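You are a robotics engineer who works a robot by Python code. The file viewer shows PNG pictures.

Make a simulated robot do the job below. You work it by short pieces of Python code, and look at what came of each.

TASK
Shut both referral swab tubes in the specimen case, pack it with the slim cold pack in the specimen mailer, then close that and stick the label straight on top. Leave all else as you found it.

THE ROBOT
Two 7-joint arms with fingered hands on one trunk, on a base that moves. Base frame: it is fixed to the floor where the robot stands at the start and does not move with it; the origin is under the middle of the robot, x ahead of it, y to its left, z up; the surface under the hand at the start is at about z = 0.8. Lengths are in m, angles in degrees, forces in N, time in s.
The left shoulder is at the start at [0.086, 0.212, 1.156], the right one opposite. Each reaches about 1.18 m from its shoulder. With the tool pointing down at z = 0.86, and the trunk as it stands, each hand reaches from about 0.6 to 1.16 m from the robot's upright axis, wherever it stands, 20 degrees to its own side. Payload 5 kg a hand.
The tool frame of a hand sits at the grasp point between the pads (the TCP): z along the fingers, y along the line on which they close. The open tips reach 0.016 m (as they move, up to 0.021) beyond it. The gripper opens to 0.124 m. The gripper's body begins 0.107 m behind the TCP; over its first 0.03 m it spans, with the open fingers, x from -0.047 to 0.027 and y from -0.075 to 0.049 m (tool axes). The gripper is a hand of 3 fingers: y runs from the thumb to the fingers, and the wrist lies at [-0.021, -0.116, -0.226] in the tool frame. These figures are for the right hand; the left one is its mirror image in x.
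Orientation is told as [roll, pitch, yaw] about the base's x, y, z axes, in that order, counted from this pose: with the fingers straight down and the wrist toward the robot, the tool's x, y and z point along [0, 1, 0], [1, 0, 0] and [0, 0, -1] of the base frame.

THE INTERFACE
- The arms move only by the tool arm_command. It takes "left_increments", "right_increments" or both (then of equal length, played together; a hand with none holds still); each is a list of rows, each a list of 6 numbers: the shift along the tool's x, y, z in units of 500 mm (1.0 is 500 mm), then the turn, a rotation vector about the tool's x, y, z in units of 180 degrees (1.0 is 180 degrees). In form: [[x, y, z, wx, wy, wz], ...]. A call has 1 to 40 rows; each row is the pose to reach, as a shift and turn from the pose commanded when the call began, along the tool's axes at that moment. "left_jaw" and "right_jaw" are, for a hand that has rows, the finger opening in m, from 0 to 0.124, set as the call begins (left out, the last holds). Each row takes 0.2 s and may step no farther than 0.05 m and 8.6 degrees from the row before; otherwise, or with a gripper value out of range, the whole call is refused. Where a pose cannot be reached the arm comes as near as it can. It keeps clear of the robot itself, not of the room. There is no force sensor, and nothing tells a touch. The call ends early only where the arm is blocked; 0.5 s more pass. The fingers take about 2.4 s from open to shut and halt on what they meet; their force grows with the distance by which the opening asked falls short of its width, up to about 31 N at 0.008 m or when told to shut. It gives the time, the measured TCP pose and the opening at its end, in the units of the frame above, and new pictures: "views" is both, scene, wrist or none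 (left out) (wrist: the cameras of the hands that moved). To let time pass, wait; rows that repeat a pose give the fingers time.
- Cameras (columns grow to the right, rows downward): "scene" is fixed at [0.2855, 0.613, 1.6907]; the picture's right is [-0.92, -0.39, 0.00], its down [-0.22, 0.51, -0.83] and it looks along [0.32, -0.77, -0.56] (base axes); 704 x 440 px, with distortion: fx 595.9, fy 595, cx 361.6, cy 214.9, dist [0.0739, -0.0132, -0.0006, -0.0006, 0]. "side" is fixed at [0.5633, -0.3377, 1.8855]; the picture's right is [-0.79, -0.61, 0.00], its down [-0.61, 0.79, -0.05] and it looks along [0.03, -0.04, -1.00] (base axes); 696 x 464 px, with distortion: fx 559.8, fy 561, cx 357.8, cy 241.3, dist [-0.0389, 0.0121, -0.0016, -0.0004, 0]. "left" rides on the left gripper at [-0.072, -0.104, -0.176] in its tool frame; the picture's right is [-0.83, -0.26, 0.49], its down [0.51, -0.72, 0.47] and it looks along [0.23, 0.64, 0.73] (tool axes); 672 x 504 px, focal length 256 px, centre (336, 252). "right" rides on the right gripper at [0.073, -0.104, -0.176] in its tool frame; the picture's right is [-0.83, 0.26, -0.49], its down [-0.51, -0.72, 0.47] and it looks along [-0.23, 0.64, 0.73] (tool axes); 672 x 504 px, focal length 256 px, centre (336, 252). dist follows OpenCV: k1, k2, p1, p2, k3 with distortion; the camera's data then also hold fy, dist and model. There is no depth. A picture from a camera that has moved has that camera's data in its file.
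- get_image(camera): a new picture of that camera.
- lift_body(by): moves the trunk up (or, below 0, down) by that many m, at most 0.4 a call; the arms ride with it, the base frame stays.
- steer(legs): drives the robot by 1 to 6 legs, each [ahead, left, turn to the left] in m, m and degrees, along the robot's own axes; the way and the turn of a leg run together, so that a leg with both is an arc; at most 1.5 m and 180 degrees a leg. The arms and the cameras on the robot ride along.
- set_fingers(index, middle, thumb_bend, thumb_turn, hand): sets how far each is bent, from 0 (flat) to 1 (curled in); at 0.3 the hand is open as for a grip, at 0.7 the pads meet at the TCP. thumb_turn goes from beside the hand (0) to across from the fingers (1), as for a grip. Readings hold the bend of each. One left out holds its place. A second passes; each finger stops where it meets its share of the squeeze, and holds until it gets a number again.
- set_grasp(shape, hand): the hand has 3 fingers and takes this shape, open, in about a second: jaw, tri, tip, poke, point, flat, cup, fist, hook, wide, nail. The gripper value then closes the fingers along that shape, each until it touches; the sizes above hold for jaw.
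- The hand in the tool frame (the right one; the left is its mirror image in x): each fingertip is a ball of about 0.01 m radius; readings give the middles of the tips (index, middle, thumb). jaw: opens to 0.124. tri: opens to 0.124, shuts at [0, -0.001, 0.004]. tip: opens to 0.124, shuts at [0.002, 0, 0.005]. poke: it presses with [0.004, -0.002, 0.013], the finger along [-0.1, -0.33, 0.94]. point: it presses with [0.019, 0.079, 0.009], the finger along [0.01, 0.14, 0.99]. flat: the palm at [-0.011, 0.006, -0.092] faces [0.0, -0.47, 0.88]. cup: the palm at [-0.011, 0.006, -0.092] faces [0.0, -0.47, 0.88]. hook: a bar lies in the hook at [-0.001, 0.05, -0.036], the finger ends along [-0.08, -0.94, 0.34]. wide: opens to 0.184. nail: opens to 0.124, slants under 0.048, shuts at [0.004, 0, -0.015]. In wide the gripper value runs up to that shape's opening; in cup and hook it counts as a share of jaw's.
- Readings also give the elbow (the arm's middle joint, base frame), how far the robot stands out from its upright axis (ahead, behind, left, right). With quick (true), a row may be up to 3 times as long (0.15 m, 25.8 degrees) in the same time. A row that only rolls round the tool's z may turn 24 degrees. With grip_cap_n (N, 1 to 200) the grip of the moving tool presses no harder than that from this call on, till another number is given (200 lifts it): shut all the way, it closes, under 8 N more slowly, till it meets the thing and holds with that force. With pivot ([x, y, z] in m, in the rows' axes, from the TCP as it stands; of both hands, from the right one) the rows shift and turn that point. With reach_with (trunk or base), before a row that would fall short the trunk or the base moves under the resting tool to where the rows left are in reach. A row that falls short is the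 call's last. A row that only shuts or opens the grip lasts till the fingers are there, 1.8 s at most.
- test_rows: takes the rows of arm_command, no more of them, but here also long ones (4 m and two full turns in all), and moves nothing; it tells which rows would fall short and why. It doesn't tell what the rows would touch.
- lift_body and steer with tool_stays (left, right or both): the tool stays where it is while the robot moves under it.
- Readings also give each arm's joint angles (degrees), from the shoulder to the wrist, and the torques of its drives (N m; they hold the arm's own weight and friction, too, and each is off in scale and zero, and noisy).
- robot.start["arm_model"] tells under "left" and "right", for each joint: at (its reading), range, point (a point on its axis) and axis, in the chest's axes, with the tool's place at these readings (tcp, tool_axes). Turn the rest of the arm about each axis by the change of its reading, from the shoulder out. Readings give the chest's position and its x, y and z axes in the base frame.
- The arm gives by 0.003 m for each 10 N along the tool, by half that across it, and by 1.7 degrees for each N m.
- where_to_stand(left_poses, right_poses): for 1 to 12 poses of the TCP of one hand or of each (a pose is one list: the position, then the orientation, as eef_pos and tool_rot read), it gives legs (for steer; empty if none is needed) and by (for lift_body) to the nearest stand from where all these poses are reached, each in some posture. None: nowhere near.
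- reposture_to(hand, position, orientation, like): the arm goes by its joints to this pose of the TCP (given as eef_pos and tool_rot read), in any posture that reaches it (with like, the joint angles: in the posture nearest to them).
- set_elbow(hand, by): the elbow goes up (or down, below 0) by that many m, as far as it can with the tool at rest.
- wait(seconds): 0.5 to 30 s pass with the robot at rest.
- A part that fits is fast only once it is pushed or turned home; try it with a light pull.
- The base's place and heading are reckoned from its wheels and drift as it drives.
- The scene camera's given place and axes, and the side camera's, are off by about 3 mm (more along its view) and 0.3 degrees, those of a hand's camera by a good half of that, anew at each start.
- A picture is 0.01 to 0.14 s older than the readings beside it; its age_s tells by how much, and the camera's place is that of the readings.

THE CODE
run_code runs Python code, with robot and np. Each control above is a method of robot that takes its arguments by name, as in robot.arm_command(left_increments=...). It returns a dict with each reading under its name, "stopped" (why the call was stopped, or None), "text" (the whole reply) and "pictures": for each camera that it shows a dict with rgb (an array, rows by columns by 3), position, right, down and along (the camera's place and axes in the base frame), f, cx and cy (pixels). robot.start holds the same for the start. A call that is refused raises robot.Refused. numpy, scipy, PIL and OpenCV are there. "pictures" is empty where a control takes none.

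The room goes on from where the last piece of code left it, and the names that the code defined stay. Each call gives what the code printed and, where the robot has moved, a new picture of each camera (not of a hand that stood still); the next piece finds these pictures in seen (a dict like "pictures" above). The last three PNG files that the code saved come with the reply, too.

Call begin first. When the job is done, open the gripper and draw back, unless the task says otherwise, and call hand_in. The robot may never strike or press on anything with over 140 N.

Request:
begin()

```text
The code runs in /workdir/runs/start0.
clock: 0.0
left_eef_pos: [0.8161, -0.0184, 0.9627]
left_tool_rot: [0.0, 0.0, 0.0]
left_opening: 0.1239
left_shape: jaw
left_bend: [0.3, 0.3, 0.3, 0.97]
left_fingertips: [[-0.0088, 0.0709, 0.004], [0.0162, 0.0701, 0.0047], [0.0001, -0.0717, 0.002]]
left_joint angles: [84.8, 6.2, -32.7, 99.6, 14.0, -108.8, 35.4]
left_joint torques: [36.1, -0.86, 10.16, 11.24, -1.01, 0.99, 0.45]
left_elbow: [0.4834, 0.244, 0.8863]
right_eef_pos: [0.4301, -0.5428, 0.9728]
right_tool_rot: [-0.1, -0.1, 0.0]
right_opening: 0.1234
right_shape: jaw
right_bend: [0.3, 0.3, 0.3, 0.97]
right_fingertips: [[0.0093, 0.0711, 0.0033], [-0.016, 0.0722, 0.0052], [0.0006, -0.0718, 0.0019]]
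right_joint angles: [43.3, 146.5, -51.9, 134.6, 33.9, 4.6, 87.2]
right_joint torques: [9.46, 25.32, 7.18, -8.4, 0.06, 0.51, 0.31]
right_elbow: [0.0358, -0.5012, 1.538]
trunk travel left (down, up): [-0.349, 0.214]
robot x, y, heading: [-0.0006, -0.0005, 0.2]
stands out: [0.911, 0.285, 0.321, 0.635]
chest position: [0.0701, -0.0002, 1.1669]
chest axes: [[0.8424, 0.0, -0.5388], [0.0, 1.0, 0.0], [0.5388, 0.0, 0.8424]]
at 0 s; pictures: scene, right, left, side
```

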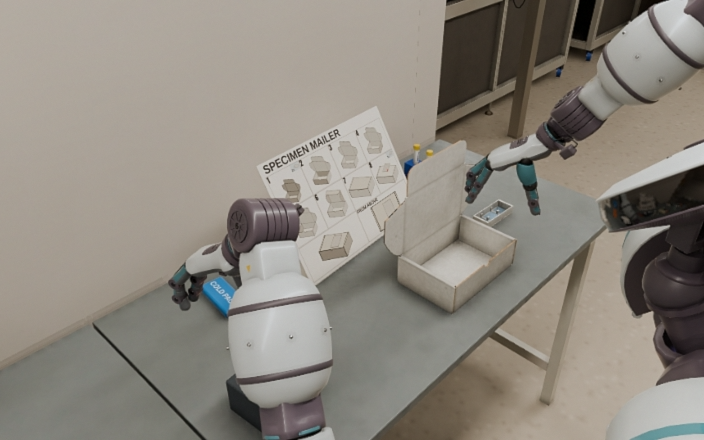

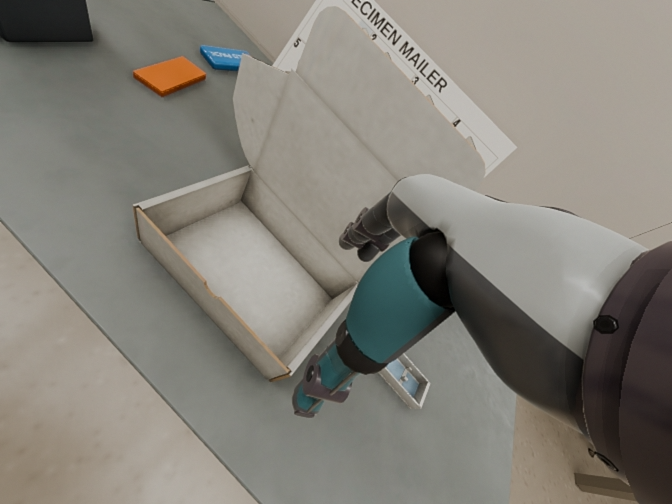

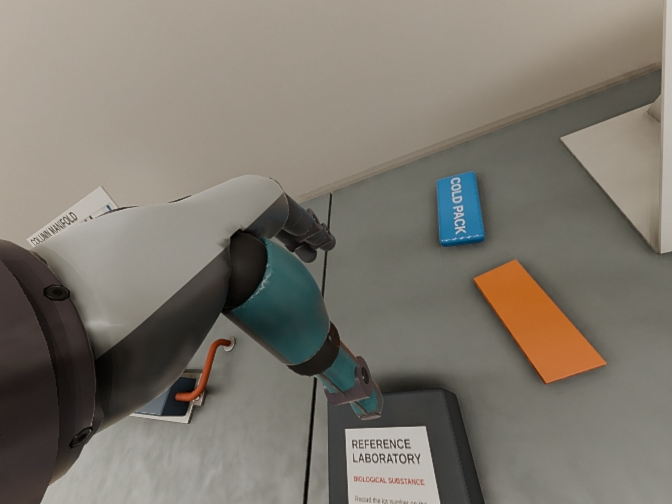

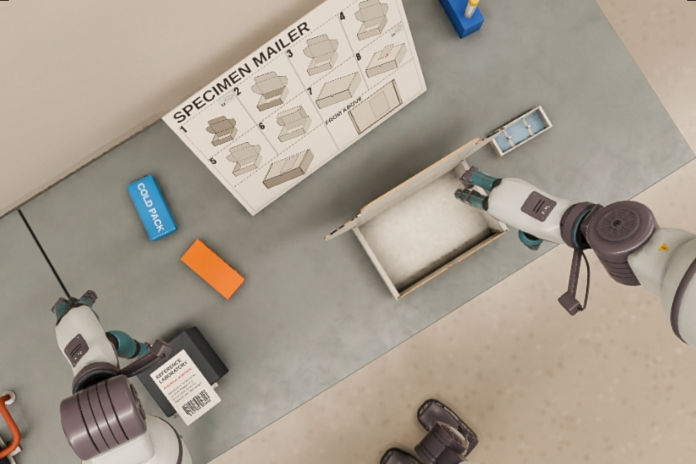

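```python
import numpy as np, cv2, os, json
from PIL import Image
print(os.getcwd(), os.listdir('.'))
S=robot.start
print(S.keys())
for k,v in S['pictures'].items():
    print(k, {a:(b if a!='rgb' else b.shape) for a,b in v.items()})
def crop(img,x0,y0,x1,y1,s,name):
    c=img[y0:y1,x0:x1]
    c=cv2.resize(c,None,fx=s,fy=s,interpolation=cv2.INTER_CUBIC)
    Image.fromarray(c).save(name)
P=S['pictures']
crop(P['side']['rgb'],150,0,440,220,5,'a.png')
crop(P['scene']['rgb'],240,90,540,320,5,'b.png')
crop(P['side']['rgb'],420,0,580,180,6,'c.png')
print(S['arm_model'])
print(S['text'])
```

```text
/workdir/runs/start0 ['now.json', '.link', '.new', '.mark', '.shown', 'printed.txt', 'pics']
dict_keys(['stopped', 'text', 'clock', 'left_eef_pos', 'left_tool_rot', 'left_opening', 'left_shape', 'left_bend', 'left_fingertips', 'left_joint angles', 'left_joint torques', 'left_elbow', 'right_eef_pos', 'right_tool_rot', 'right_opening', 'right_shape', 'right_bend', 'right_fingertips', 'right_joint angles', 'right_joint torques', 'right_elbow', 'trunk travel left (down, up)', 'robot x, y, heading', 'stands out', 'chest position', 'chest axes', 'pictures', 'arm_model'])
scene {'position': array([0.2855, 0.613 , 1.6907]), 'right': array([-0.9221, -0.3869,  0.    ]), 'down': array([-0.2152,  0.513 , -0.831 ]), 'along': array([ 0.3215, -0.7663, -0.5563]), 'f': 595.9, 'cx': 361.6, 'cy': 214.9, 'fy': 595.0, 'dist': array([ 0.0739, -0.0132, -0.0006, -0.0006,  0.    ]), 'model': 'radial', 'age_s': 0.048, 'rgb': (440, 704, 3)}
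right {'position': array([ 0.3256, -0.4698,  1.1489]), 'right': array([ 0.2603, -0.8302,  0.493 ]), 'down': array([-0.7213, -0.5066, -0.4722]), 'along': array([ 0.6418, -0.2327, -0.7307]), 'f': 255.6, 'cx': 336.0, 'cy': 252.0, 'age_s': 0.025, 'rgb': (504, 672, 3)}
left {'position': array([ 0.7111, -0.0926,  1.14  ]), 'right': array([-0.2626, -0.8299, -0.4923]), 'down': array([-0.7215,  0.5075, -0.4709]), 'along': array([ 0.6406,  0.2316, -0.7321]), 'f': 255.6, 'cx': 336.0, 'cy': 252.0, 'age_s': 0.047, 'rgb': (504, 672, 3)}
side {'position': array([ 0.5633, -0.3377,  1.8855]), 'right': array([-0.7933, -0.6089,  0.    ]), 'down': array([-0.6082,  0.7924, -0.046 ]), 'along': array([ 0.028 , -0.0365, -0.9989]), 'f': 559.8, 'cx': 357.8, 'cy': 241.3, 'fy': 561.0, 'dist': array([-0.0389,  0.0121, -0.0016, -0.0004,  0.    ]), 'model': 'radial', 'age_s': 0.031, 'rgb': (464, 696, 3)}
{'left': {'at': [84.76, 6.16, -32.72, 99.63, 13.97, -108.81, 35.37], 'range': [[-66.0, 170.0], [-23.0, 147.0], [-147.0, 147.0], [2.0, 144.0], [-164.0, 164.0], [-115.0, 115.0], [-172.0, 172.0]], 'point': [[0.02, 0.1279, 0.0], [0.02, 0.2117, 0.0], [0.1621, 0.2271, -0.013], [0.4985, 0.2438, -0.0135], [0.5297, 0.1669, 0.1064], [0.5198, 0.0024, 0.3574], [0.5714, 0.0024, 0.3382]], 'axis': [[0.0, -1.0, 0.0], [0.0913, 0.0, 0.9958], [-0.9901, -0.1073, 0.0908], [0.0406, -0.8364, -0.5465], [0.0329, 0.5478, -0.8359], [-0.2017, -0.8156, -0.5424], [-0.9372, -0.0001, 0.3487]], 'slides': [False, False, False, False, False, False, False], 'tcp': [0.7388, -0.0189, 0.2298], 'tool_axes': [[-0.0002, 1.0, -0.0001], [0.8425, 0.0002, 0.5387], [0.5387, 0.0, -0.8425]]}, 'right': {'at': [43.32, 146.51, -51.93, 134.62, 33.94, 4.57, 87.16], 'range': [[-66.0, 170.0], [-23.0, 147.0], [-147.0, 147.0], [2.0, 144.0], [-164.0, 164.0],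 [-115.0, 115.0], [-172.0, 172.0]], 'point': [[0.02, -0.128, 0.0], [0.02, -0.2117, 0.0], [-0.0621, -0.2909, 0.0871], [-0.2269, -0.4993, 0.2941], [-0.0908, -0.5413, 0.2628], [0.1895, -0.5652, 0.1577], [0.241, -0.5652, 0.1386]], 'axis': [[0.0, -1.0, 0.0], [-0.7275, 0.0, -0.6861], [-0.5722, -0.5519, 0.6067], [0.3392, 0.5142, 0.7877], [0.9334, -0.0797, -0.3499], [0.3468, -0.0502, 0.9366], [0.9378, -0.0002, -0.3473]], 'slides': [False, False, False, False, False, False, False], 'tcp': [0.4087, -0.5439, 0.0305], 'tool_axes': [[0.0004, 1.0, 0.0005], [0.8417, -0.0006, 0.5399], [0.5399, 0.0002, -0.8417]]}}
clock: 0.0
left_eef_pos: [0.8161, -0.0184, 0.9627]
left_tool_rot: [0.0, 0.0, 0.0]
left_opening: 0.1239
left_shape: jaw
left_bend: [0.3, 0.3, 0.3, 0.97]
left_fingertips: [[-0.0088, 0.0709, 0.004], [0.0162, 0.0701, 0.0047], [0.0001, -0.0717, 0.002]]
left_joint angles: [84.8, 6.2, -32.7, 99.6, 14.0, -108.8, 35.4]
left_joint torques: [36.1, -0.86, 10.16, 11.24, -1.01, 0.99, 0.45]
left_elbow: [0.4834, 0.244, 0.8863]
right_eef_pos: [0.4301, -0.5428, 0.9728]
right_tool_rot: [-0.1, -0.1, 0.0]
right_opening: 0.1234
right_shape: jaw
right_bend: [0.3, 0.3, 0.3, 0.97]
right_fingertips: [[0.0093, 0.0711, 0.0033], [-0.016, 0.0722, 0.0052], [0.0006, -0.0718, 0.0019]]
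right_joint angles: [43.3, 146.5, -51.9, 134.6, 33.9, 4.6, 87.2]
right_joint torques: [9.46, 25.32, 7.18, -8.4, 0.06, 0.51, 0.31]
right_elbow: [0.0358, -0.5012, 1.538]
trunk travel left (down, up): [-0.349, 0.214]
robot x, y, heading: [-0.0006, -0.0005, 0.2]
stands out: [0.911, 0.285, 0.321, 0.635]
chest position: [0.0701, -0.0002, 1.1669]
chest axes: [[0.8424, 0.0, -0.5388], [0.0, 1.0, 0.0], [0.5388, 0.0, 0.8424]]
at 0 s; pictures: a.png, b.png, c.png
```

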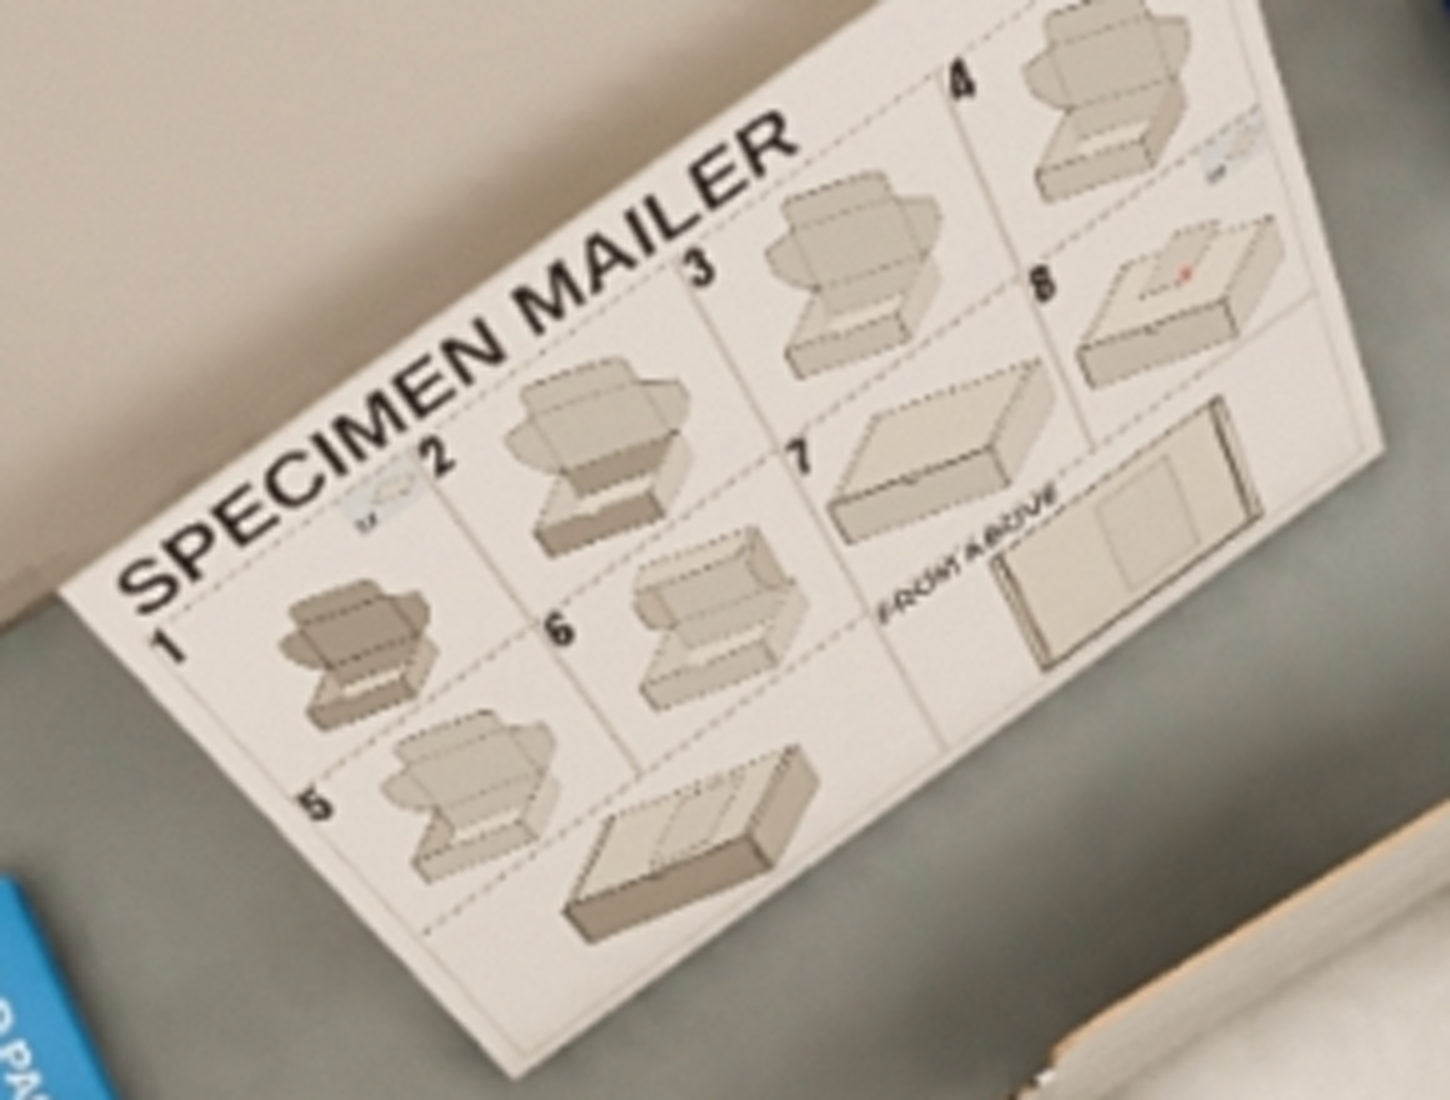

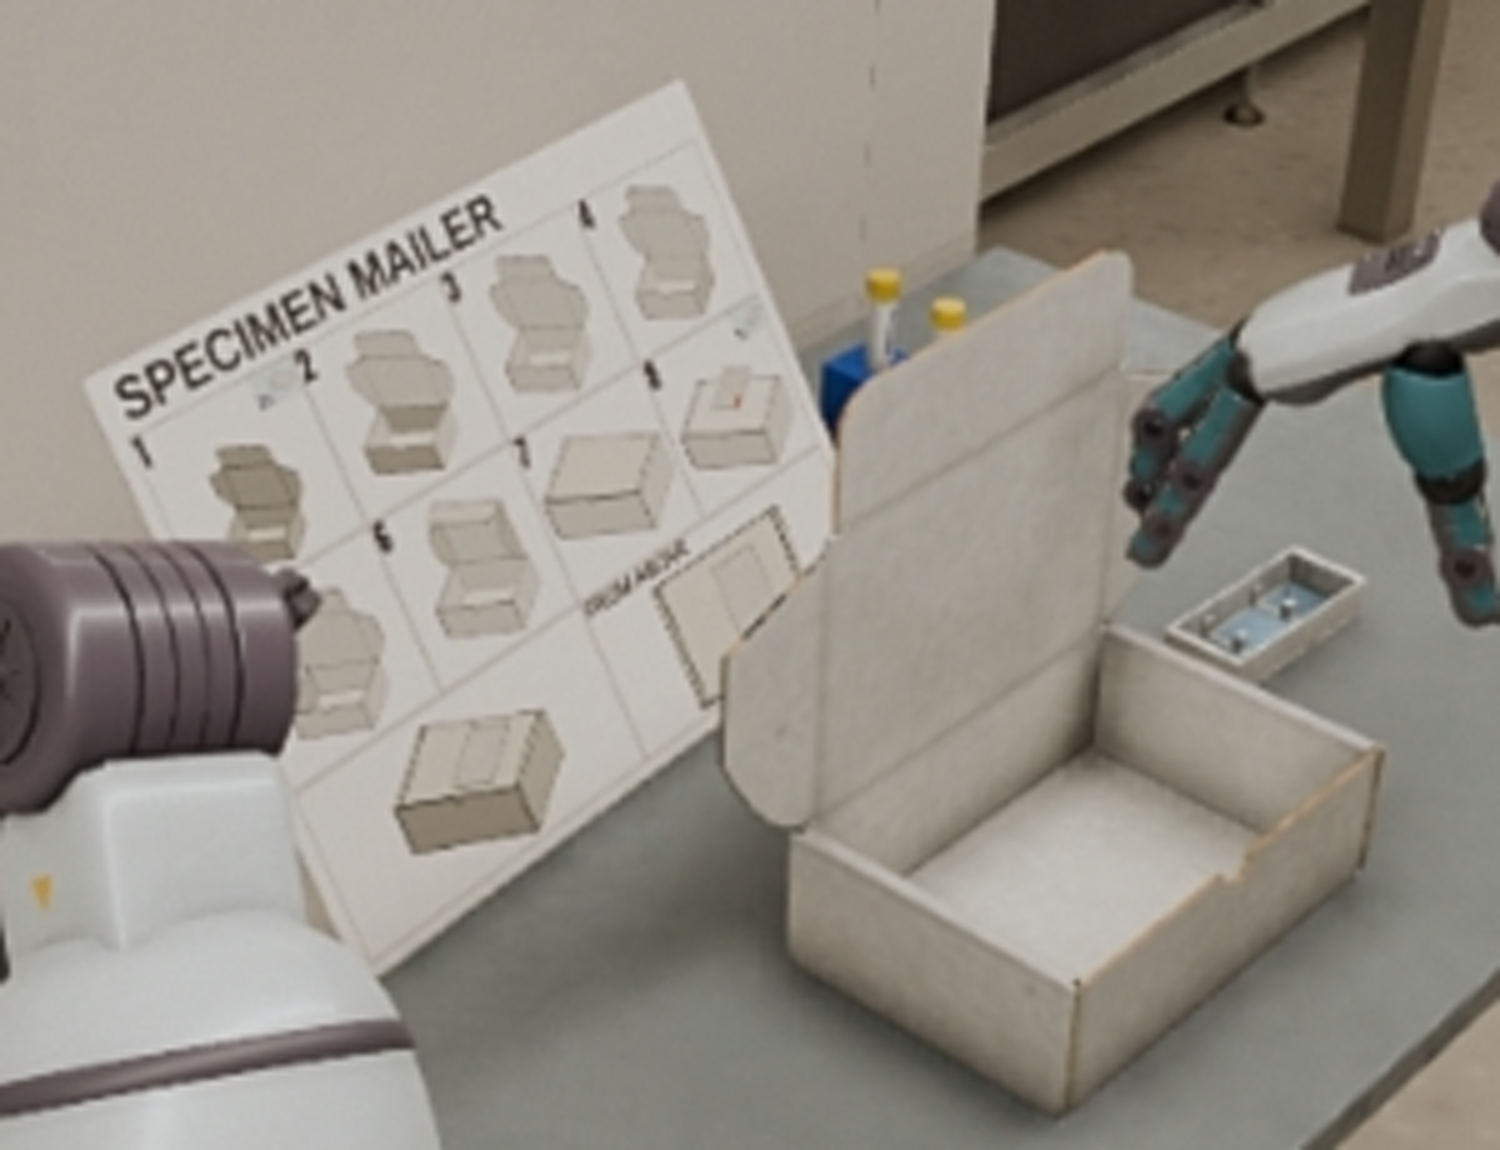

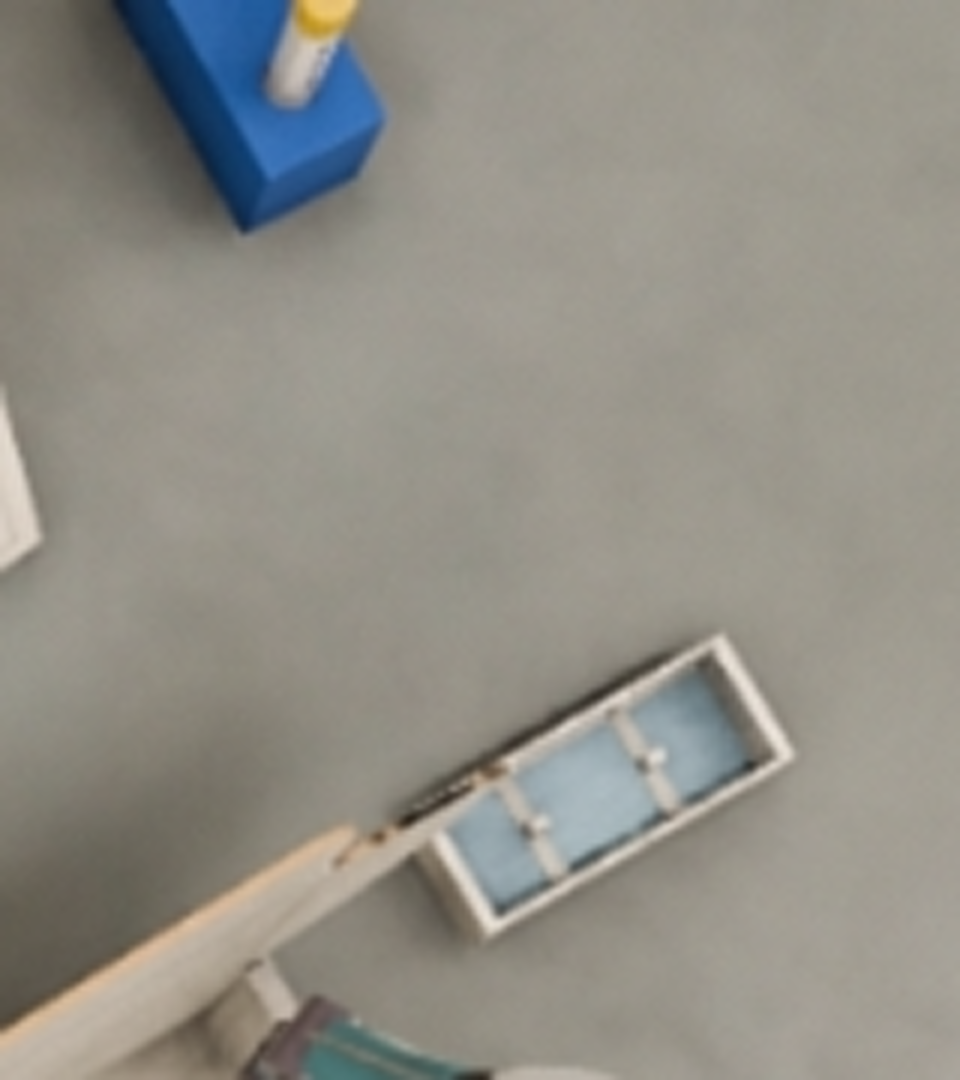

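```python
from scipy.spatial.transform import Rotation as Rot, Slerp
np.set_printoptions(precision=4,suppress=True,linewidth=150)
def Kd(c):
    K=np.array([[c['f'],0,c['cx']],[0,c.get('fy',c['f']),c['cy']],[0,0,1.]])
    return K,np.array(c.get('dist',np.zeros(5)),float)
def Rc(c): return np.array([c['right'],c['down'],c['along']],float)
def ray(c,u,v):
    K,d=Kd(c)
    p=cv2.undistortPoints(np.array([[[u,v]]],float),K,d)[0,0]
    r=Rc(c).T@np.array([p[0],p[1],1.]); return np.array(c['position'],float),r/np.linalg.norm(r)
def onz(c,u,v,z):
    o,r=ray(c,u,v); return o+r*(z-o[2])/r[2]
def proj(c,P):
    P=np.atleast_2d(np.array(P,float)); K,d=Kd(c)
    X=(P-c['position'])@Rc(c).T
    uv,_=cv2.projectPoints(X,np.zeros(3),np.zeros(3),K,d); return uv[:,0,:]
def tri(*obs):
    A=np.zeros((3,3));b=np.zeros(3);rs=[]
    for c,u,v in obs:
        o,r=ray(c,u,v);M=np.eye(3)-np.outer(r,r);A+=M;b+=M@o;rs.append((o,M))
    p=np.linalg.solve(A,b); return p,np.array([np.linalg.norm(M@(p-o)) for o,M in rs])
def zoom(c,x0,y0,x1,y1,s,name,pts=None,grid=True,step=None):
    img=c['rgb'] if isinstance(c,dict) else c
    x0=int(max(0,x0));y0=int(max(0,y0));x1=int(min(img.shape[1],x1));y1=int(min(img.shape[0],y1))
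    o=cv2.resize(img[y0:y1,x0:x1],None,fx=s,fy=s,interpolation=cv2.INTER_CUBIC).copy()
    if grid:
        st=step or (10 if s>=5 else 20 if s>=2.5 else 50)
        for x in range((x0//st+1)*st,x1,st):
            X=int((x-x0+.5)*s); cv2.line(o,(X,0),(X,8),(255,0,0),1); cv2.putText(o,str(x),(X-12,20),0,.4,(255,0,0),1)
        for y in range((y0//st+1)*st,y1,st):
            Y=int((y-y0+.5)*s); cv2.line(o,(0,Y),(8,Y),(255,0,0),1); cv2.putText(o,str(y),(10,Y+4),0,.4,(255,0,0),1)
    if pts is not None:
        for u,v in proj(c,pts):
            cv2.drawMarker(o,(int((u-x0+.5)*s),int((v-y0+.5)*s)),(0,255,0),cv2.MARKER_CROSS,9,1)
    if name: Image.fromarray(o).save(name)
    return o
P0=P
sd=P['side'];sc=P['scene'];L=P['left'];R=P['right']
print('mailer front-left top',tri((sd,397,298),(sc,455.3,287),(R,135,206)))
print('mailer front-right top',tri((sd,508,229),(sc,516,240),(R,290,375)))
print('mailer rear-left top',tri((sd,353,229),(sc,399,257),(R,249,168)))
print('mailer front-left bot',tri((sc,452,312),(R,139,240)))
print('case corner',tri((sd,552,125),(sc,513,206),(R,421,408)))
print('lid corner',tri((sd,228,299),(L,547,383),(R,163,92)))
for n,uv in dict(lid=(212,268),pack=(152,207),label=(185,385),case=(520,130),rack=(460,38),e1=(205,463),e2=(696,160),w1=(0,215),w2=(160,118),post1=(252,215),post2=(426,90)).items(): print(n,onz(sd,*uv,0.8))
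zoom(L,330,150,672,504,3.5,'a.png')
zoom(sd,110,160,270,440,4,'b.png')
zoom(R,120,0,520,420,3,'c.png')
```

```text
mailer front-left top (array([ 0.4736, -0.336 ,  0.8769]), array([0.0008, 0.0013, 0.0012]))
mailer front-right top (array([ 0.3895, -0.5573,  0.8721]), array([0.0017, 0.0009, 0.0019]))
mailer rear-left top (array([ 0.6142, -0.3883,  0.8754]), array([0.0026, 0.0013, 0.0026]))
mailer front-left bot (array([ 0.474 , -0.3345,  0.8072]), array([0.0007, 0.0007]))
case corner (array([ 0.4331, -0.782 ,  0.8219]), array([0.0013, 0.0019, 0.0026]))
lid corner (array([ 0.733 , -0.1493,  0.7944]), array([0.0162, 0.0117, 0.0273]))
lid [ 0.7867 -0.1638  0.8   ]
pack [ 0.9537 -0.1853  0.8   ]
label [0.6895 0.0459 0.8   ]
case [ 0.4736 -0.7451  0.8   ]
rack [ 0.678  -0.8203  0.8   ]
e1 [0.5672 0.14   0.8   ]
e2 [ 0.1596 -0.9125  0.8   ]
w1 [1.1845 0.0117 0.8   ]
w2 [ 1.0508 -0.3323  0.8   ]
post1 [ 0.7883 -0.2924  0.8   ]
post2 [ 0.6683 -0.6954  0.8   ]
at 0 s; pictures: a.png, b.png, c.png
```

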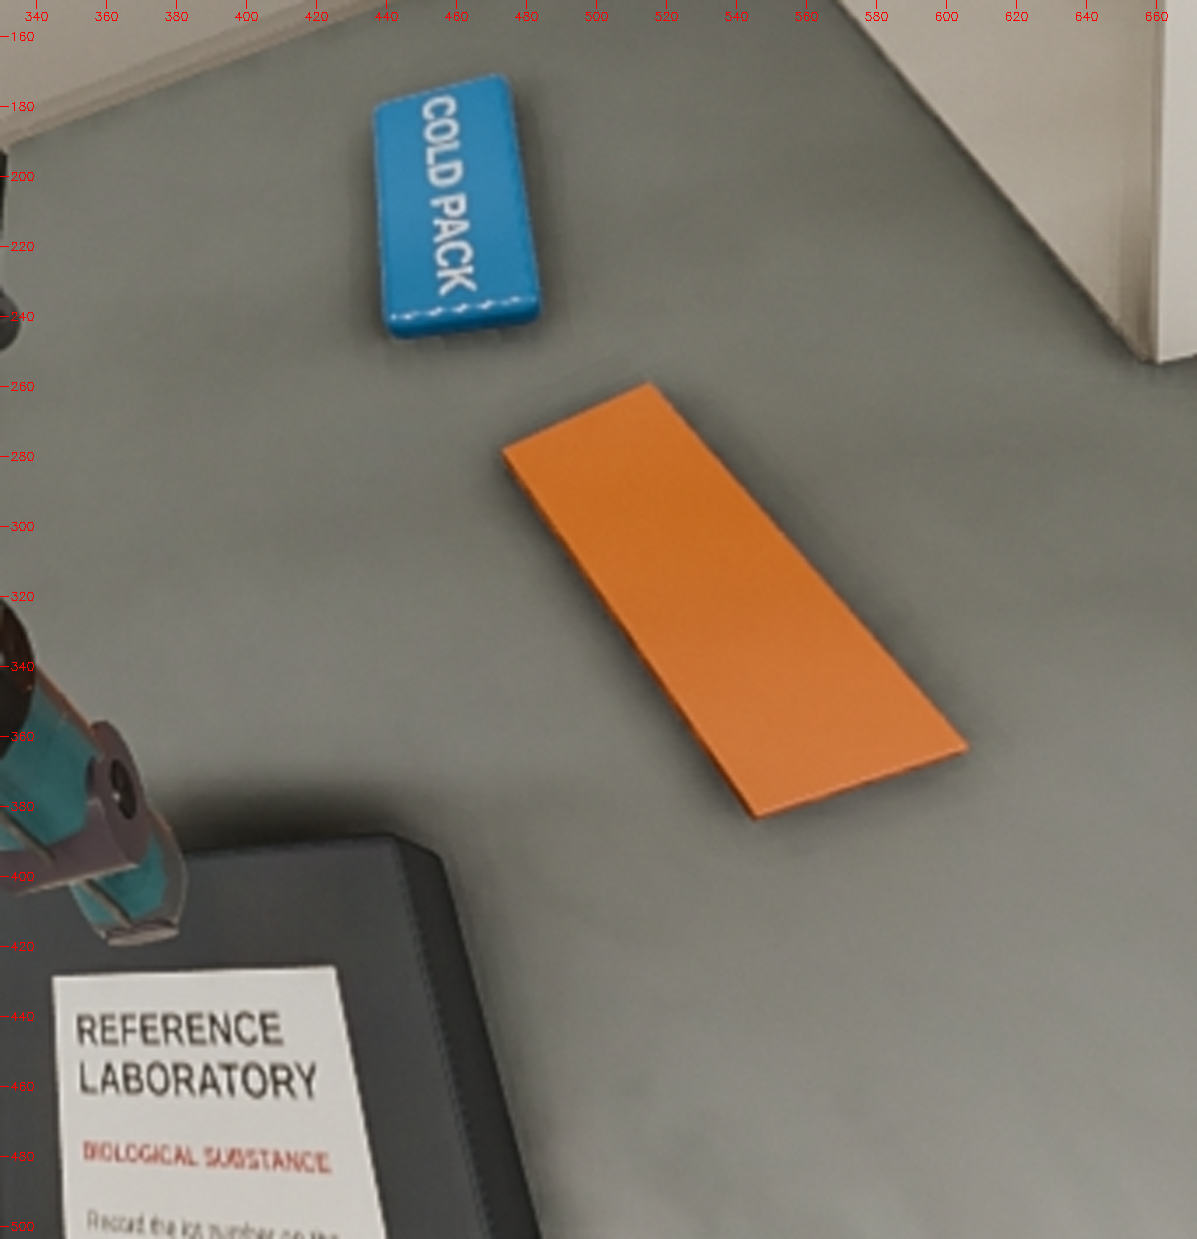

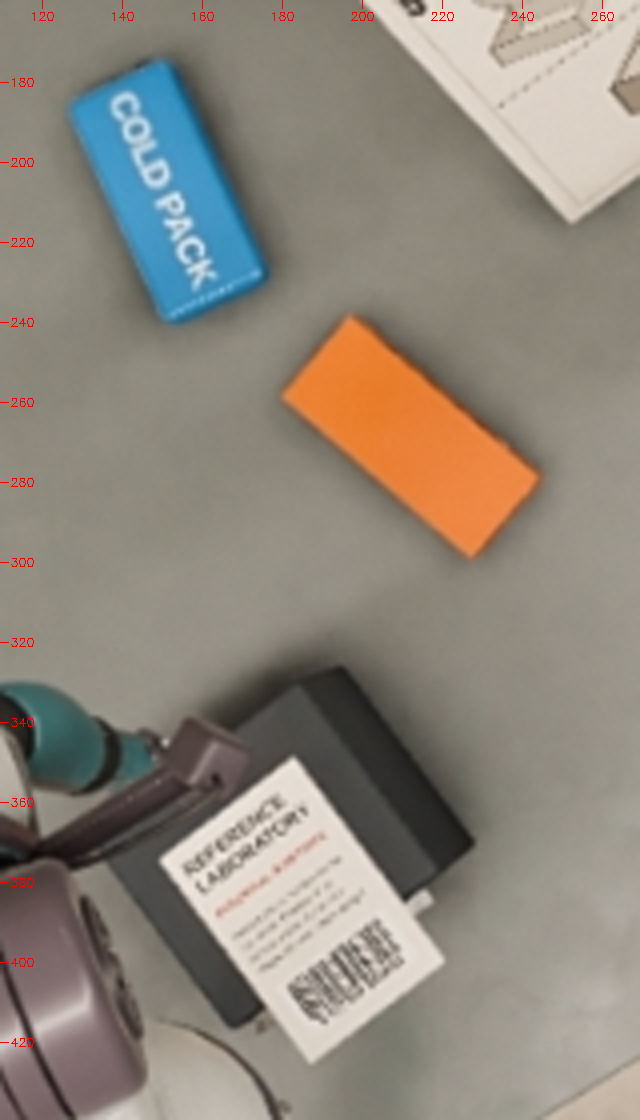

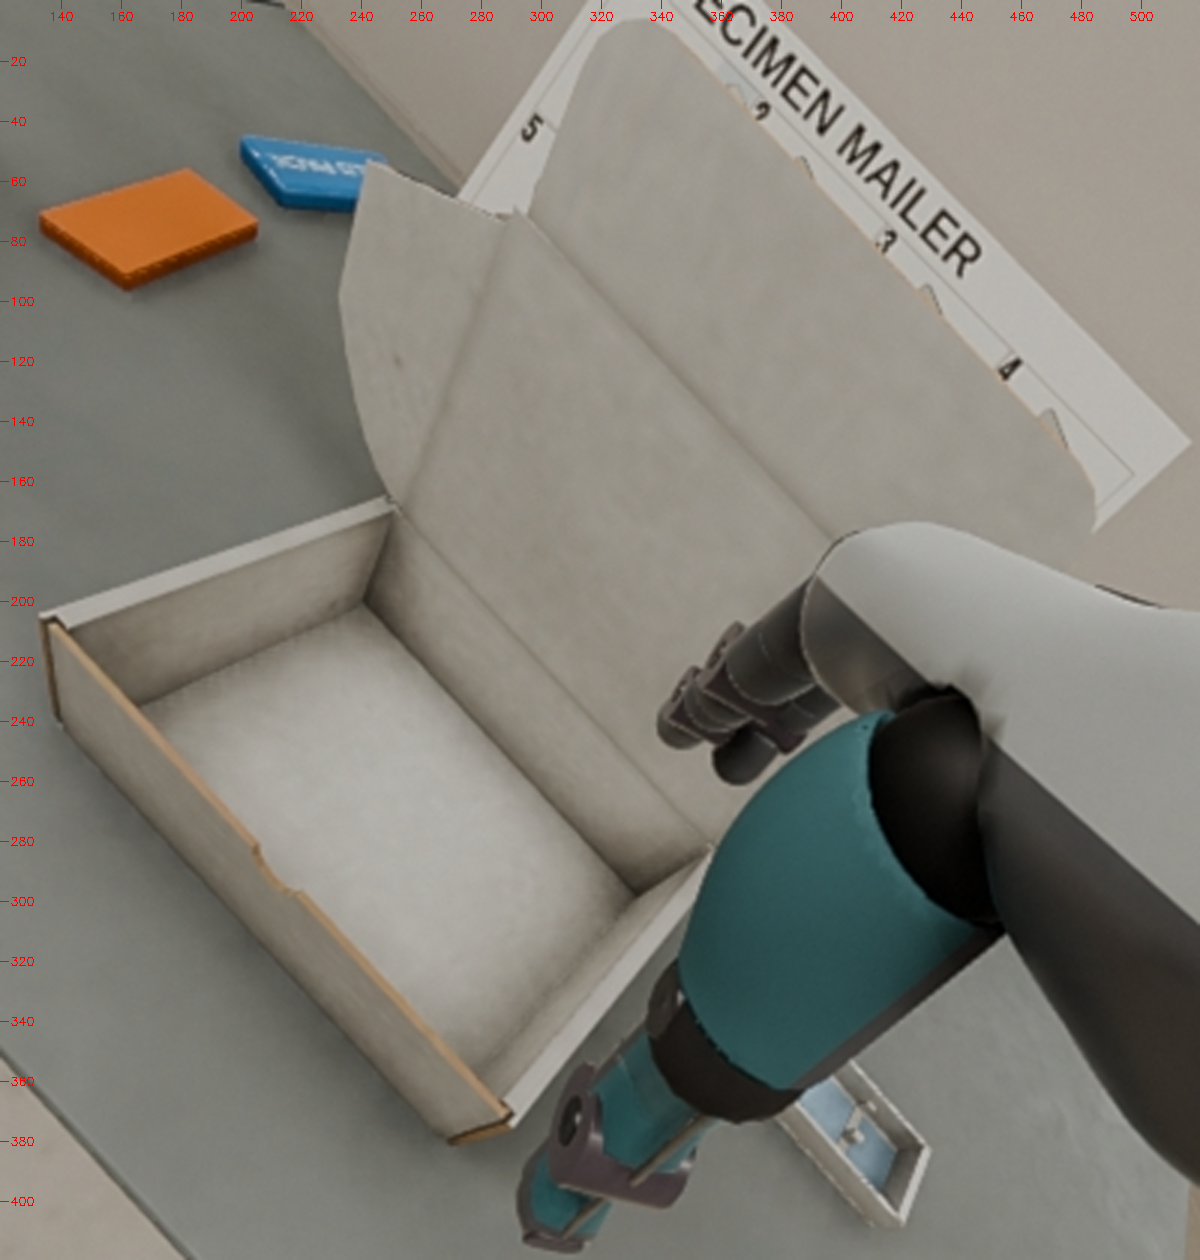

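```python
R0=np.array([[0,1,0],[1,0,0],[0,0,-1.]]).T
def rpy2R(r): return Rot.from_euler('xyz',r,degrees=True).as_matrix()@R0
def R2rpy(M): return Rot.from_matrix(M@R0.T).as_euler('xyz',degrees=True)
BY=-21.0
RB=Rot.from_euler('z',BY,degrees=True).as_matrix()
def W(*p):
    p=np.array(p[0] if len(p)==1 else p,float); return p@RB.T
def B(p): return np.array(p,float)@RB
def ori(roll=0,pitch=0,yaw=0): # orientation in bench frame -> bench-frame matrix
    return rpy2R([roll,pitch,yaw])
def rot(ax,deg): 
    ax=np.array({'x':[1,0,0],'y':[0,1,0],'z':[0,0,1]}[ax] if isinstance(ax,str) else ax,float)
    return Rot.from_rotvec(ax/np.linalg.norm(ax)*np.radians(deg)).as_matrix()
ST=dict(robot.start); PIC=dict(robot.start['pictures']); CMD={}
def meas(h):
    return B(ST[h+'_eef_pos']), RB.T@rpy2R(ST[h+'_tool_rot'])
def upd(r,sync=()):
    ST.update({k:v for k,v in r.items() if k!='pictures'}); PIC.update(r.get('pictures') or {})
    for h in sync: CMD[h]=meas(h)
    if r.get('stopped'): print('STOPPED:',r['stopped'])
    return r
for h in('left','right'): CMD[h]=meas(h)
def show(h=None):
    for hh in ([h] if h else ['left','right']):
        p,M=meas(hh); print(hh,'p',p,'rpy',R2rpy(M).round(1),'err',((p-CMD[hh][0])*1000).round(1),'open',ST[hh+'_opening'],'q',ST[hh+'_joint angles'],'elb',B(ST[hh+'_elbow']).round(2))
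def interp(p0,M0,p1,M1,step,ang,n=None):
    rv=Rot.from_matrix(M0.T@M1).as_rotvec()
    n=n or max(1,int(np.ceil(np.linalg.norm(p1-p0)/step-1e-6)),int(np.ceil(np.degrees(np.linalg.norm(rv))/ang-1e-6)))
    return [(p0+(p1-p0)*k/n, M0@Rot.from_rotvec(rv*k/n).as_matrix()) for k in range(1,n+1)]
def torows(base,poses):
    p0,M0=base
    return [list(M0.T@(p-p0)/0.5)+list(Rot.from_matrix(M0.T@M).as_rotvec()/np.pi) for p,M in poses]
def path(h,wps,step=0.035,ang=7,start=None):
    p,M=start or CMD[h]; out=[]
    for w in wps:
        p1=p if w[0] is None else np.array(w[0],float); M1=M if (len(w)<2 or w[1] is None) else w[1]
        out+=interp(p,M,p1,M1,step,ang); p,M=p1,M1
    return out
def play(poses,jaw=None,views='none',**kw):
    # poses: dict hand->list
    n=max(len(v) for v in poses.values())
    poses={h:v+[v[-1]]*(n-len(v)) for h,v in poses.items()}
    for i in range(0,n,40):
        a=dict(kw)
        for h,v in poses.items():
            a[h+'_increments']=torows(CMD[h],v[i:i+40])
            if jaw and jaw.get(h) is not None and i==0: a[h+'_jaw']=float(jaw[h])
        if i+40>=n and views!='none': a['views']=views
        r=upd(robot.arm_command(**a))
        if r.get('stopped'):
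            for h in poses: CMD[h]=meas(h)
            return r
        for h,v in poses.items(): CMD[h]=v[i:i+40][-1]
    return r
def go(h,*wps,step=0.035,ang=7,jaw=None,hold=0,views='none',**kw):
    ps=path(h,wps,step,ang); ps+=[ps[-1]]*hold
    return play({h:ps},{h:jaw},views,**kw)
def grip(h,j,n=1,**kw): return play({h:[CMD[h]]*n},{h:j},**kw)
def test(h,*wps):
    ps=[];p,M=CMD[h]
    for w in wps:
        p1=p if w[0] is None else np.array(w[0],float); M1=M if (len(w)<2 or w[1] is None) else w[1]
        ps+=interp(p,M,p1,M1,0.1,20);p,M=p1,M1
    r=robot.test_rows(**{h+'_increments':torows(CMD[h],ps)}); print(r['text']); return r
def snap(*cams):
    for c in cams:
        r=robot.get_image(camera=c); PIC.update(r['pictures'])
    return PIC[cams[0]]
def cb(c): # camera into bench frame
    c=dict(PIC[c] if isinstance(c,str) else c)
    for k in('position','right','down','along'): c[k]=B(c[k])
    return c
show()
sdB=cb('side');scB=cb('scene')
print('tube1',tri((sdB,473.5,2),(scB,430,153)))
print(onz(sdB,461,39,0.8),onz(sdB,480,29,0.8))
test('right',([0.58,-0.45,1.12],ori()),([0.78,-0.6,1.12],ori()))
```

```text
left p [0.7685 0.2753 0.9627] rpy [ 0.  0. 21.] err [0. 0. 0.] open 0.1239 q [84.8, 6.2, -32.7, 99.6, 14.0, -108.8, 35.4] elb [0.36 0.4  0.89]
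right p [ 0.5961 -0.3526  0.9728] rpy [-0.1 -0.1 21. ] err [0. 0. 0.] open 0.1234 q [43.3, 146.5, -51.9, 134.6, 33.9, 4.6, 87.2] elb [ 0.21 -0.46  1.54]
tube1 (array([ 0.9456, -0.5433,  0.8968]), array([0.0003, 0.0003]))
[ 0.9242 -0.5235  0.8   ] [ 0.9217 -0.5668  0.8   ]
right hand would fall short: row 1, 2, 3 (row 1: joint 2, 7 at its end (1 is at the shoulder); short by 0.022 m and 3.0 degrees; another posture of the arm reaches the last pose; with reach_with the robot looks for a place from which the rows are in reach)
right fingertips at the last pose, as now bent (base frame): [[0.583, -0.858, 1.115], [0.575, -0.882, 1.114], [0.446, -0.815, 1.117]]
at 0 s; pictures: scene, side
```

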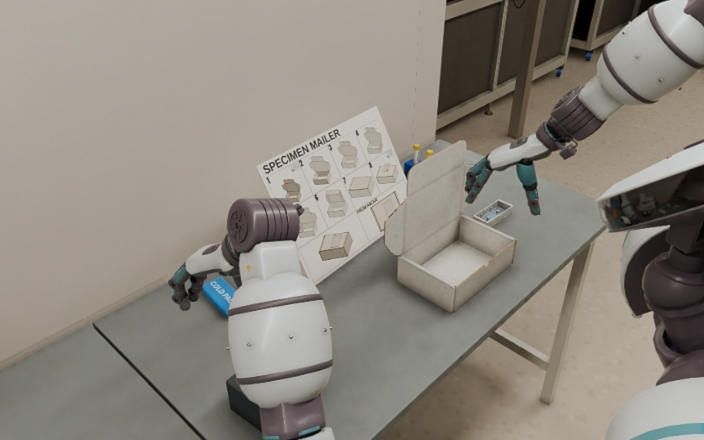

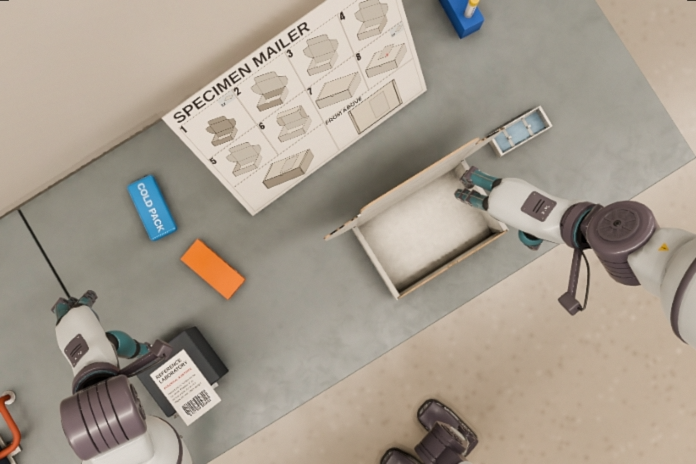

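```python
from scipy.optimize import least_squares
AM=robot.start['arm_model']
def fkc(h,q):
    m=AM[h];Rr=np.eye(3);t=np.zeros(3);pts=[]
    for i in range(7):
        a=np.array(m['axis'][i]);a=a/np.linalg.norm(a);p=np.array(m['point'][i])
        pts.append(Rr@p+t)
        Ri=Rot.from_rotvec(a*np.radians(q[i]-m['at'][i])).as_matrix()
        t=Rr@(p-Ri@p)+t;Rr=Rr@Ri
    return Rr@np.array(m['tcp'])+t,Rr@np.array(m['tool_axes']).T,np.array(pts)
def chest(): return B(ST['chest position']),RB.T@np.array(ST['chest axes']).T
def fk(h,q,ch=None):
    c,C=ch or chest();p,M,pts=fkc(h,q);return C@p+c,C@M,pts@C.T+c
def ik(h,p,M,ch=None,n=30,seed=0,q0=None,margin=3):
    rng=np.random.default_rng(seed);rg=np.array(AM[h]['range']);lo=rg[:,0]+margin;hi=rg[:,1]-margin;out=[]
    def f(q):
        pp,MM,_=fk(h,q,ch);return np.r_[(pp-p)*100,Rot.from_matrix(M.T@MM).as_rotvec()*30,(q-qs)*1e-4]
    for k in range(n):
        qs=np.clip(q0,lo+.1,hi-.1) if (q0 is not None and k==0) else rng.uniform(lo,hi)
        s=least_squares(f,qs,bounds=(lo,hi),max_nfev=60)
        if np.linalg.norm(s.fun[:6])<0.15:
            out.append((s.x,min((s.x-rg[:,0]).min(),(rg[:,1]-s.x).min()),fk(h,s.x,ch)[2][3]))
    return out
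for h in('left','right'):
    p,M,pts=fk(h,ST[h+'_joint angles']);print(p,meas(h)[0]);print(pts); print((pts-p)@M)
test('right',([0.56,-0.36,1.14],None))
test('left',([0.7685,0.2753,1.14],None))
```

```text
[0.7691 0.2753 0.9627] [0.7685 0.2753 0.9627]
[[0.0354 0.1504 1.1561]
 [0.0054 0.2286 1.1561]
 [0.1051 0.2835 1.0687]
 [0.3634 0.4008 0.8872]
 [0.4759 0.3617 0.9714]
 [0.6534 0.2537 1.1882]
 [0.6843 0.2656 1.1442]]
[[ 0.1471 -0.7295 -0.1934]
 [ 0.2309 -0.7294 -0.1935]
 [ 0.2463 -0.6167 -0.106 ]
 [ 0.263  -0.3334  0.0754]
 [ 0.186  -0.2426 -0.0088]
 [ 0.0213 -0.1158 -0.2255]
 [ 0.0213 -0.0826 -0.1815]]
[ 0.5974 -0.3534  0.9724] [ 0.5961 -0.3526  0.9728]
[[ 0.1271 -0.0885  1.1561]
 [ 0.1571 -0.1667  1.1561]
 [ 0.1648 -0.2486  1.2737]
 [ 0.2141 -0.4529  1.5369]
 [ 0.3205 -0.4571  1.4372]
 [ 0.4966 -0.415   1.1977]
 [ 0.5275 -0.4031  1.1538]]
[[ 0.4159 -0.3438 -0.184 ]
 [ 0.3322 -0.3438 -0.184 ]
 [ 0.253  -0.3658 -0.3017]
 [ 0.0447 -0.3927 -0.565 ]
 [ 0.0027 -0.295  -0.4652]
 [-0.0213 -0.1158 -0.2254]
 [-0.0213 -0.0828 -0.1815]]
every row is in reach
right fingertips at the last pose, as now bent (base frame): [[0.465, -0.529, 1.136], [0.466, -0.554, 1.135], [0.322, -0.538, 1.138]]
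every row is in reach
left fingertips at the last pose, as now bent (base frame): [[0.887, -0.028, 1.136], [0.887, -0.003, 1.135], [0.744, -0.019, 1.138]]
at 0 s; pictures: scene, side
```

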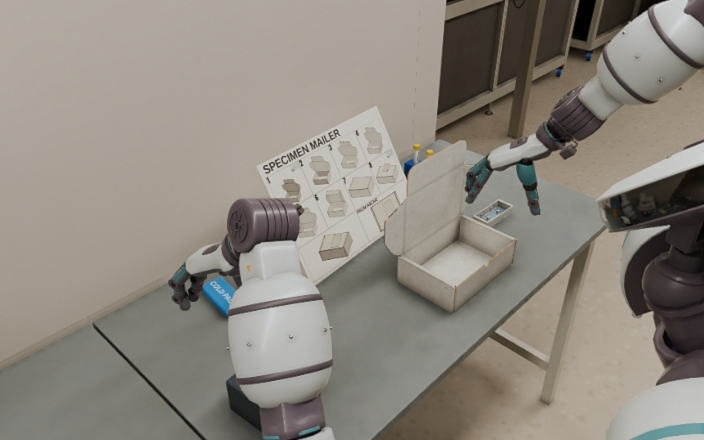

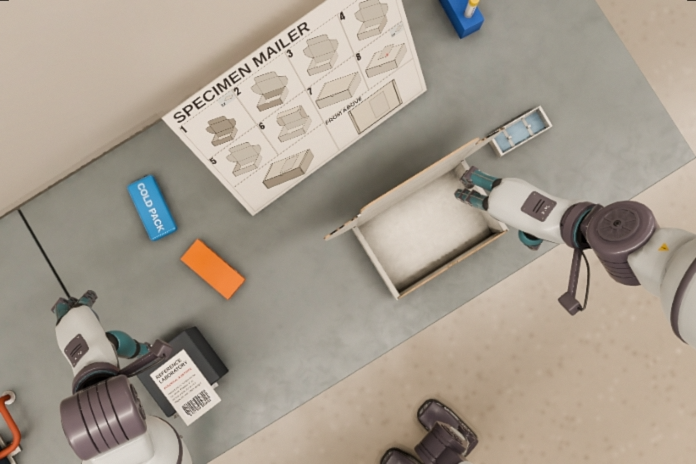

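```python
r=play({'right':path('right',[([0.56,-0.36,1.10],None)]),'left':path('left',[([0.7685,0.2753,1.10],None)])})
show()
r=upd(robot.lift_body(by=0.2),sync=('left','right'))
print(r['text']);show()
```

```text
left p [0.7682 0.2749 1.0995] rpy [ 0.  0. 21.] err [-0.3 -0.4 -0.5] open 0.1235 q [105.8, 14.7, -45.0, 96.1, 37.0, -110.8, 49.2] elb [0.39 0.48 1.04]
right p [ 0.5623 -0.3593  1.0982] rpy [-0.1 -0.1 21. ] err [ 2.3  0.7 -1.8] open 0.1237 q [70.8, 146.8, -48.0, 133.5, -48.6, 30.5, 171.6] elb [ 0.05 -0.51  1.48]
clock: 5.6
left_eef_pos: [0.818, -0.0193, 1.2978]
left_tool_rot: [-0.2, 0.1, -0.1]
left_opening: 0.1235
left_shape: jaw
left_bend: [0.3, 0.3, 0.3, 0.97]
left_fingertips: [[-0.0088, 0.0709, 0.004], [0.016, 0.0719, 0.0056], [0.0001, -0.0717, 0.002]]
left_joint angles: [80.5, 6.9, -36.0, 84.2, 25.2, -107.2, 36.7]
left_joint torques: [39.14, -0.12, 13.81, 11.65, -1.09, 0.86, 0.2]
left_elbow: [0.4765, 0.2463, 1.2327]
right_eef_pos: [0.397, -0.5378, 1.2983]
right_tool_rot: [0.0, 0.1, 0.0]
right_opening: 0.1237
right_shape: jaw
right_bend: [0.3, 0.3, 0.3, 0.97]
right_fingertips: [[0.0093, 0.0711, 0.0033], [-0.016, 0.0722, 0.0052], [0.0006, -0.0718, 0.0019]]
right_joint angles: [32.8, 146.8, -41.3, 128.8, -38.2, 22.0, 166.5]
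right_joint torques: [6.85, 23.83, 9.62, -11.86, -0.02, -0.86, 0.39]
right_elbow: [-0.1072, -0.4941, 1.7336]
trunk travel left (down, up): [-0.549, 0.014]
robot x, y, heading: [-0.0004, -0.0005, 0.2]
stands out: [0.913, 0.26, 0.334, 0.64]
chest position: [0.0002, 0.0009, 1.369]
chest axes: [[0.9835, 0.0002, -0.1811], [-0.0002, 1.0, 0.0001], [0.1811, 0.0, 0.9835]]
left p [0.7706 0.2751 1.2978] rpy [-0.2  0.1 20.9] err [0. 0. 0.] open 0.1235 q [80.5, 6.9, -36.0, 84.2, 25.2, -107.2, 36.7] elb [0.36 0.4  1.23]
right p [ 0.5634 -0.3598  1.2983] rpy [ 0.   0.1 21. ] err [0. 0. 0.] open 0.1237 q [32.8, 146.8, -41.3, 128.8, -38.2, 22.0, 166.5] elb [ 0.08 -0.5   1.73]
at 6 s; pictures: scene, right, left, side
```

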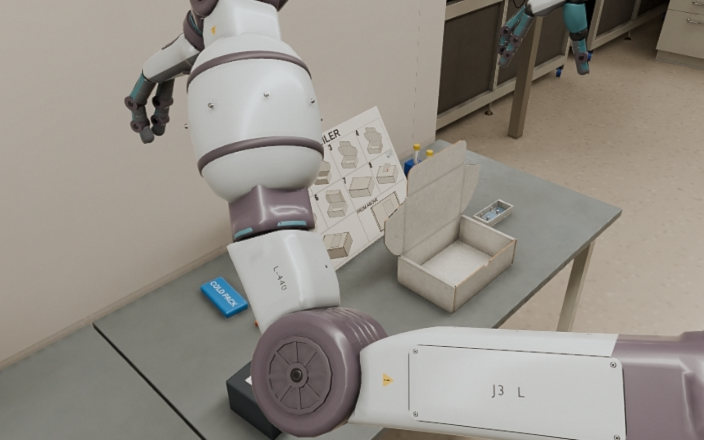

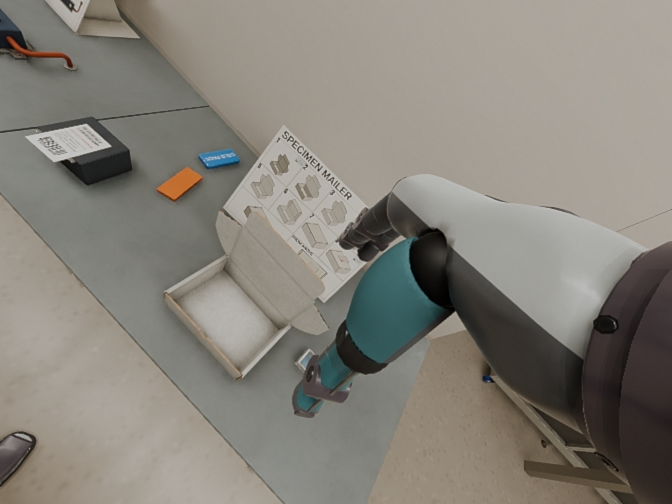

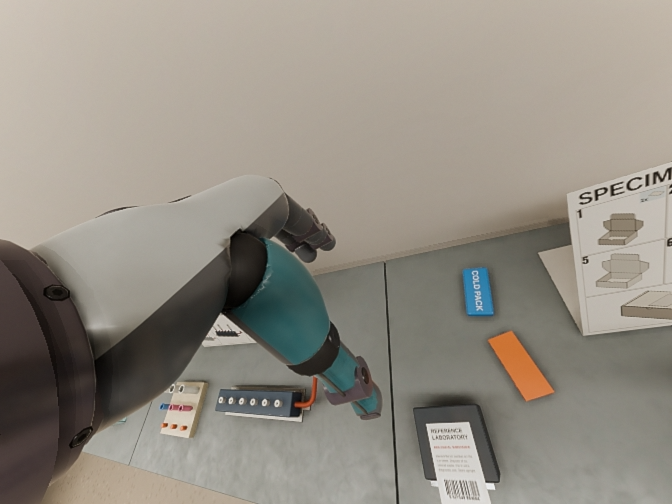

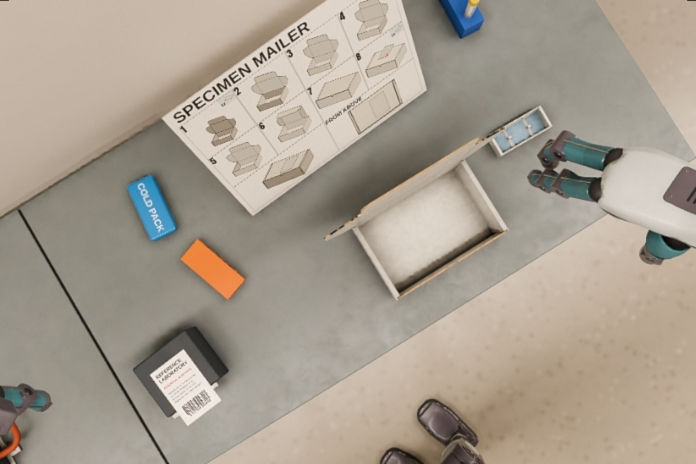

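```python
REF={k:cb(k) for k in PIC}
r=upd(robot.steer(legs=[[0,0,-21.2],[0,-0.22,0]]),sync=('left','right'))
print(ST['robot x, y, heading'],ST['stands out']);show()
```

```text
[-0.0771, -0.2087, -20.6] [0.911, 0.26, 0.336, 0.638]
left p [ 0.8157 -0.2358  1.3002] rpy [-0.2  0.  -0. ] err [0. 0. 0.] open 0.1235 q [80.5, 6.9, -36.1, 84.2, 25.2, -107.2, 36.7] elb [0.48 0.03 1.23]
right p [ 0.3971 -0.7547  1.3008] rpy [-0.  -0.1  0.1] err [0. 0. 0.] open 0.1237 q [32.9, 146.8, -41.3, 128.8, -38.2, 22.0, 166.4] elb [-0.1  -0.71  1.73]
at 9 s; pictures: scene, right, left, side
```

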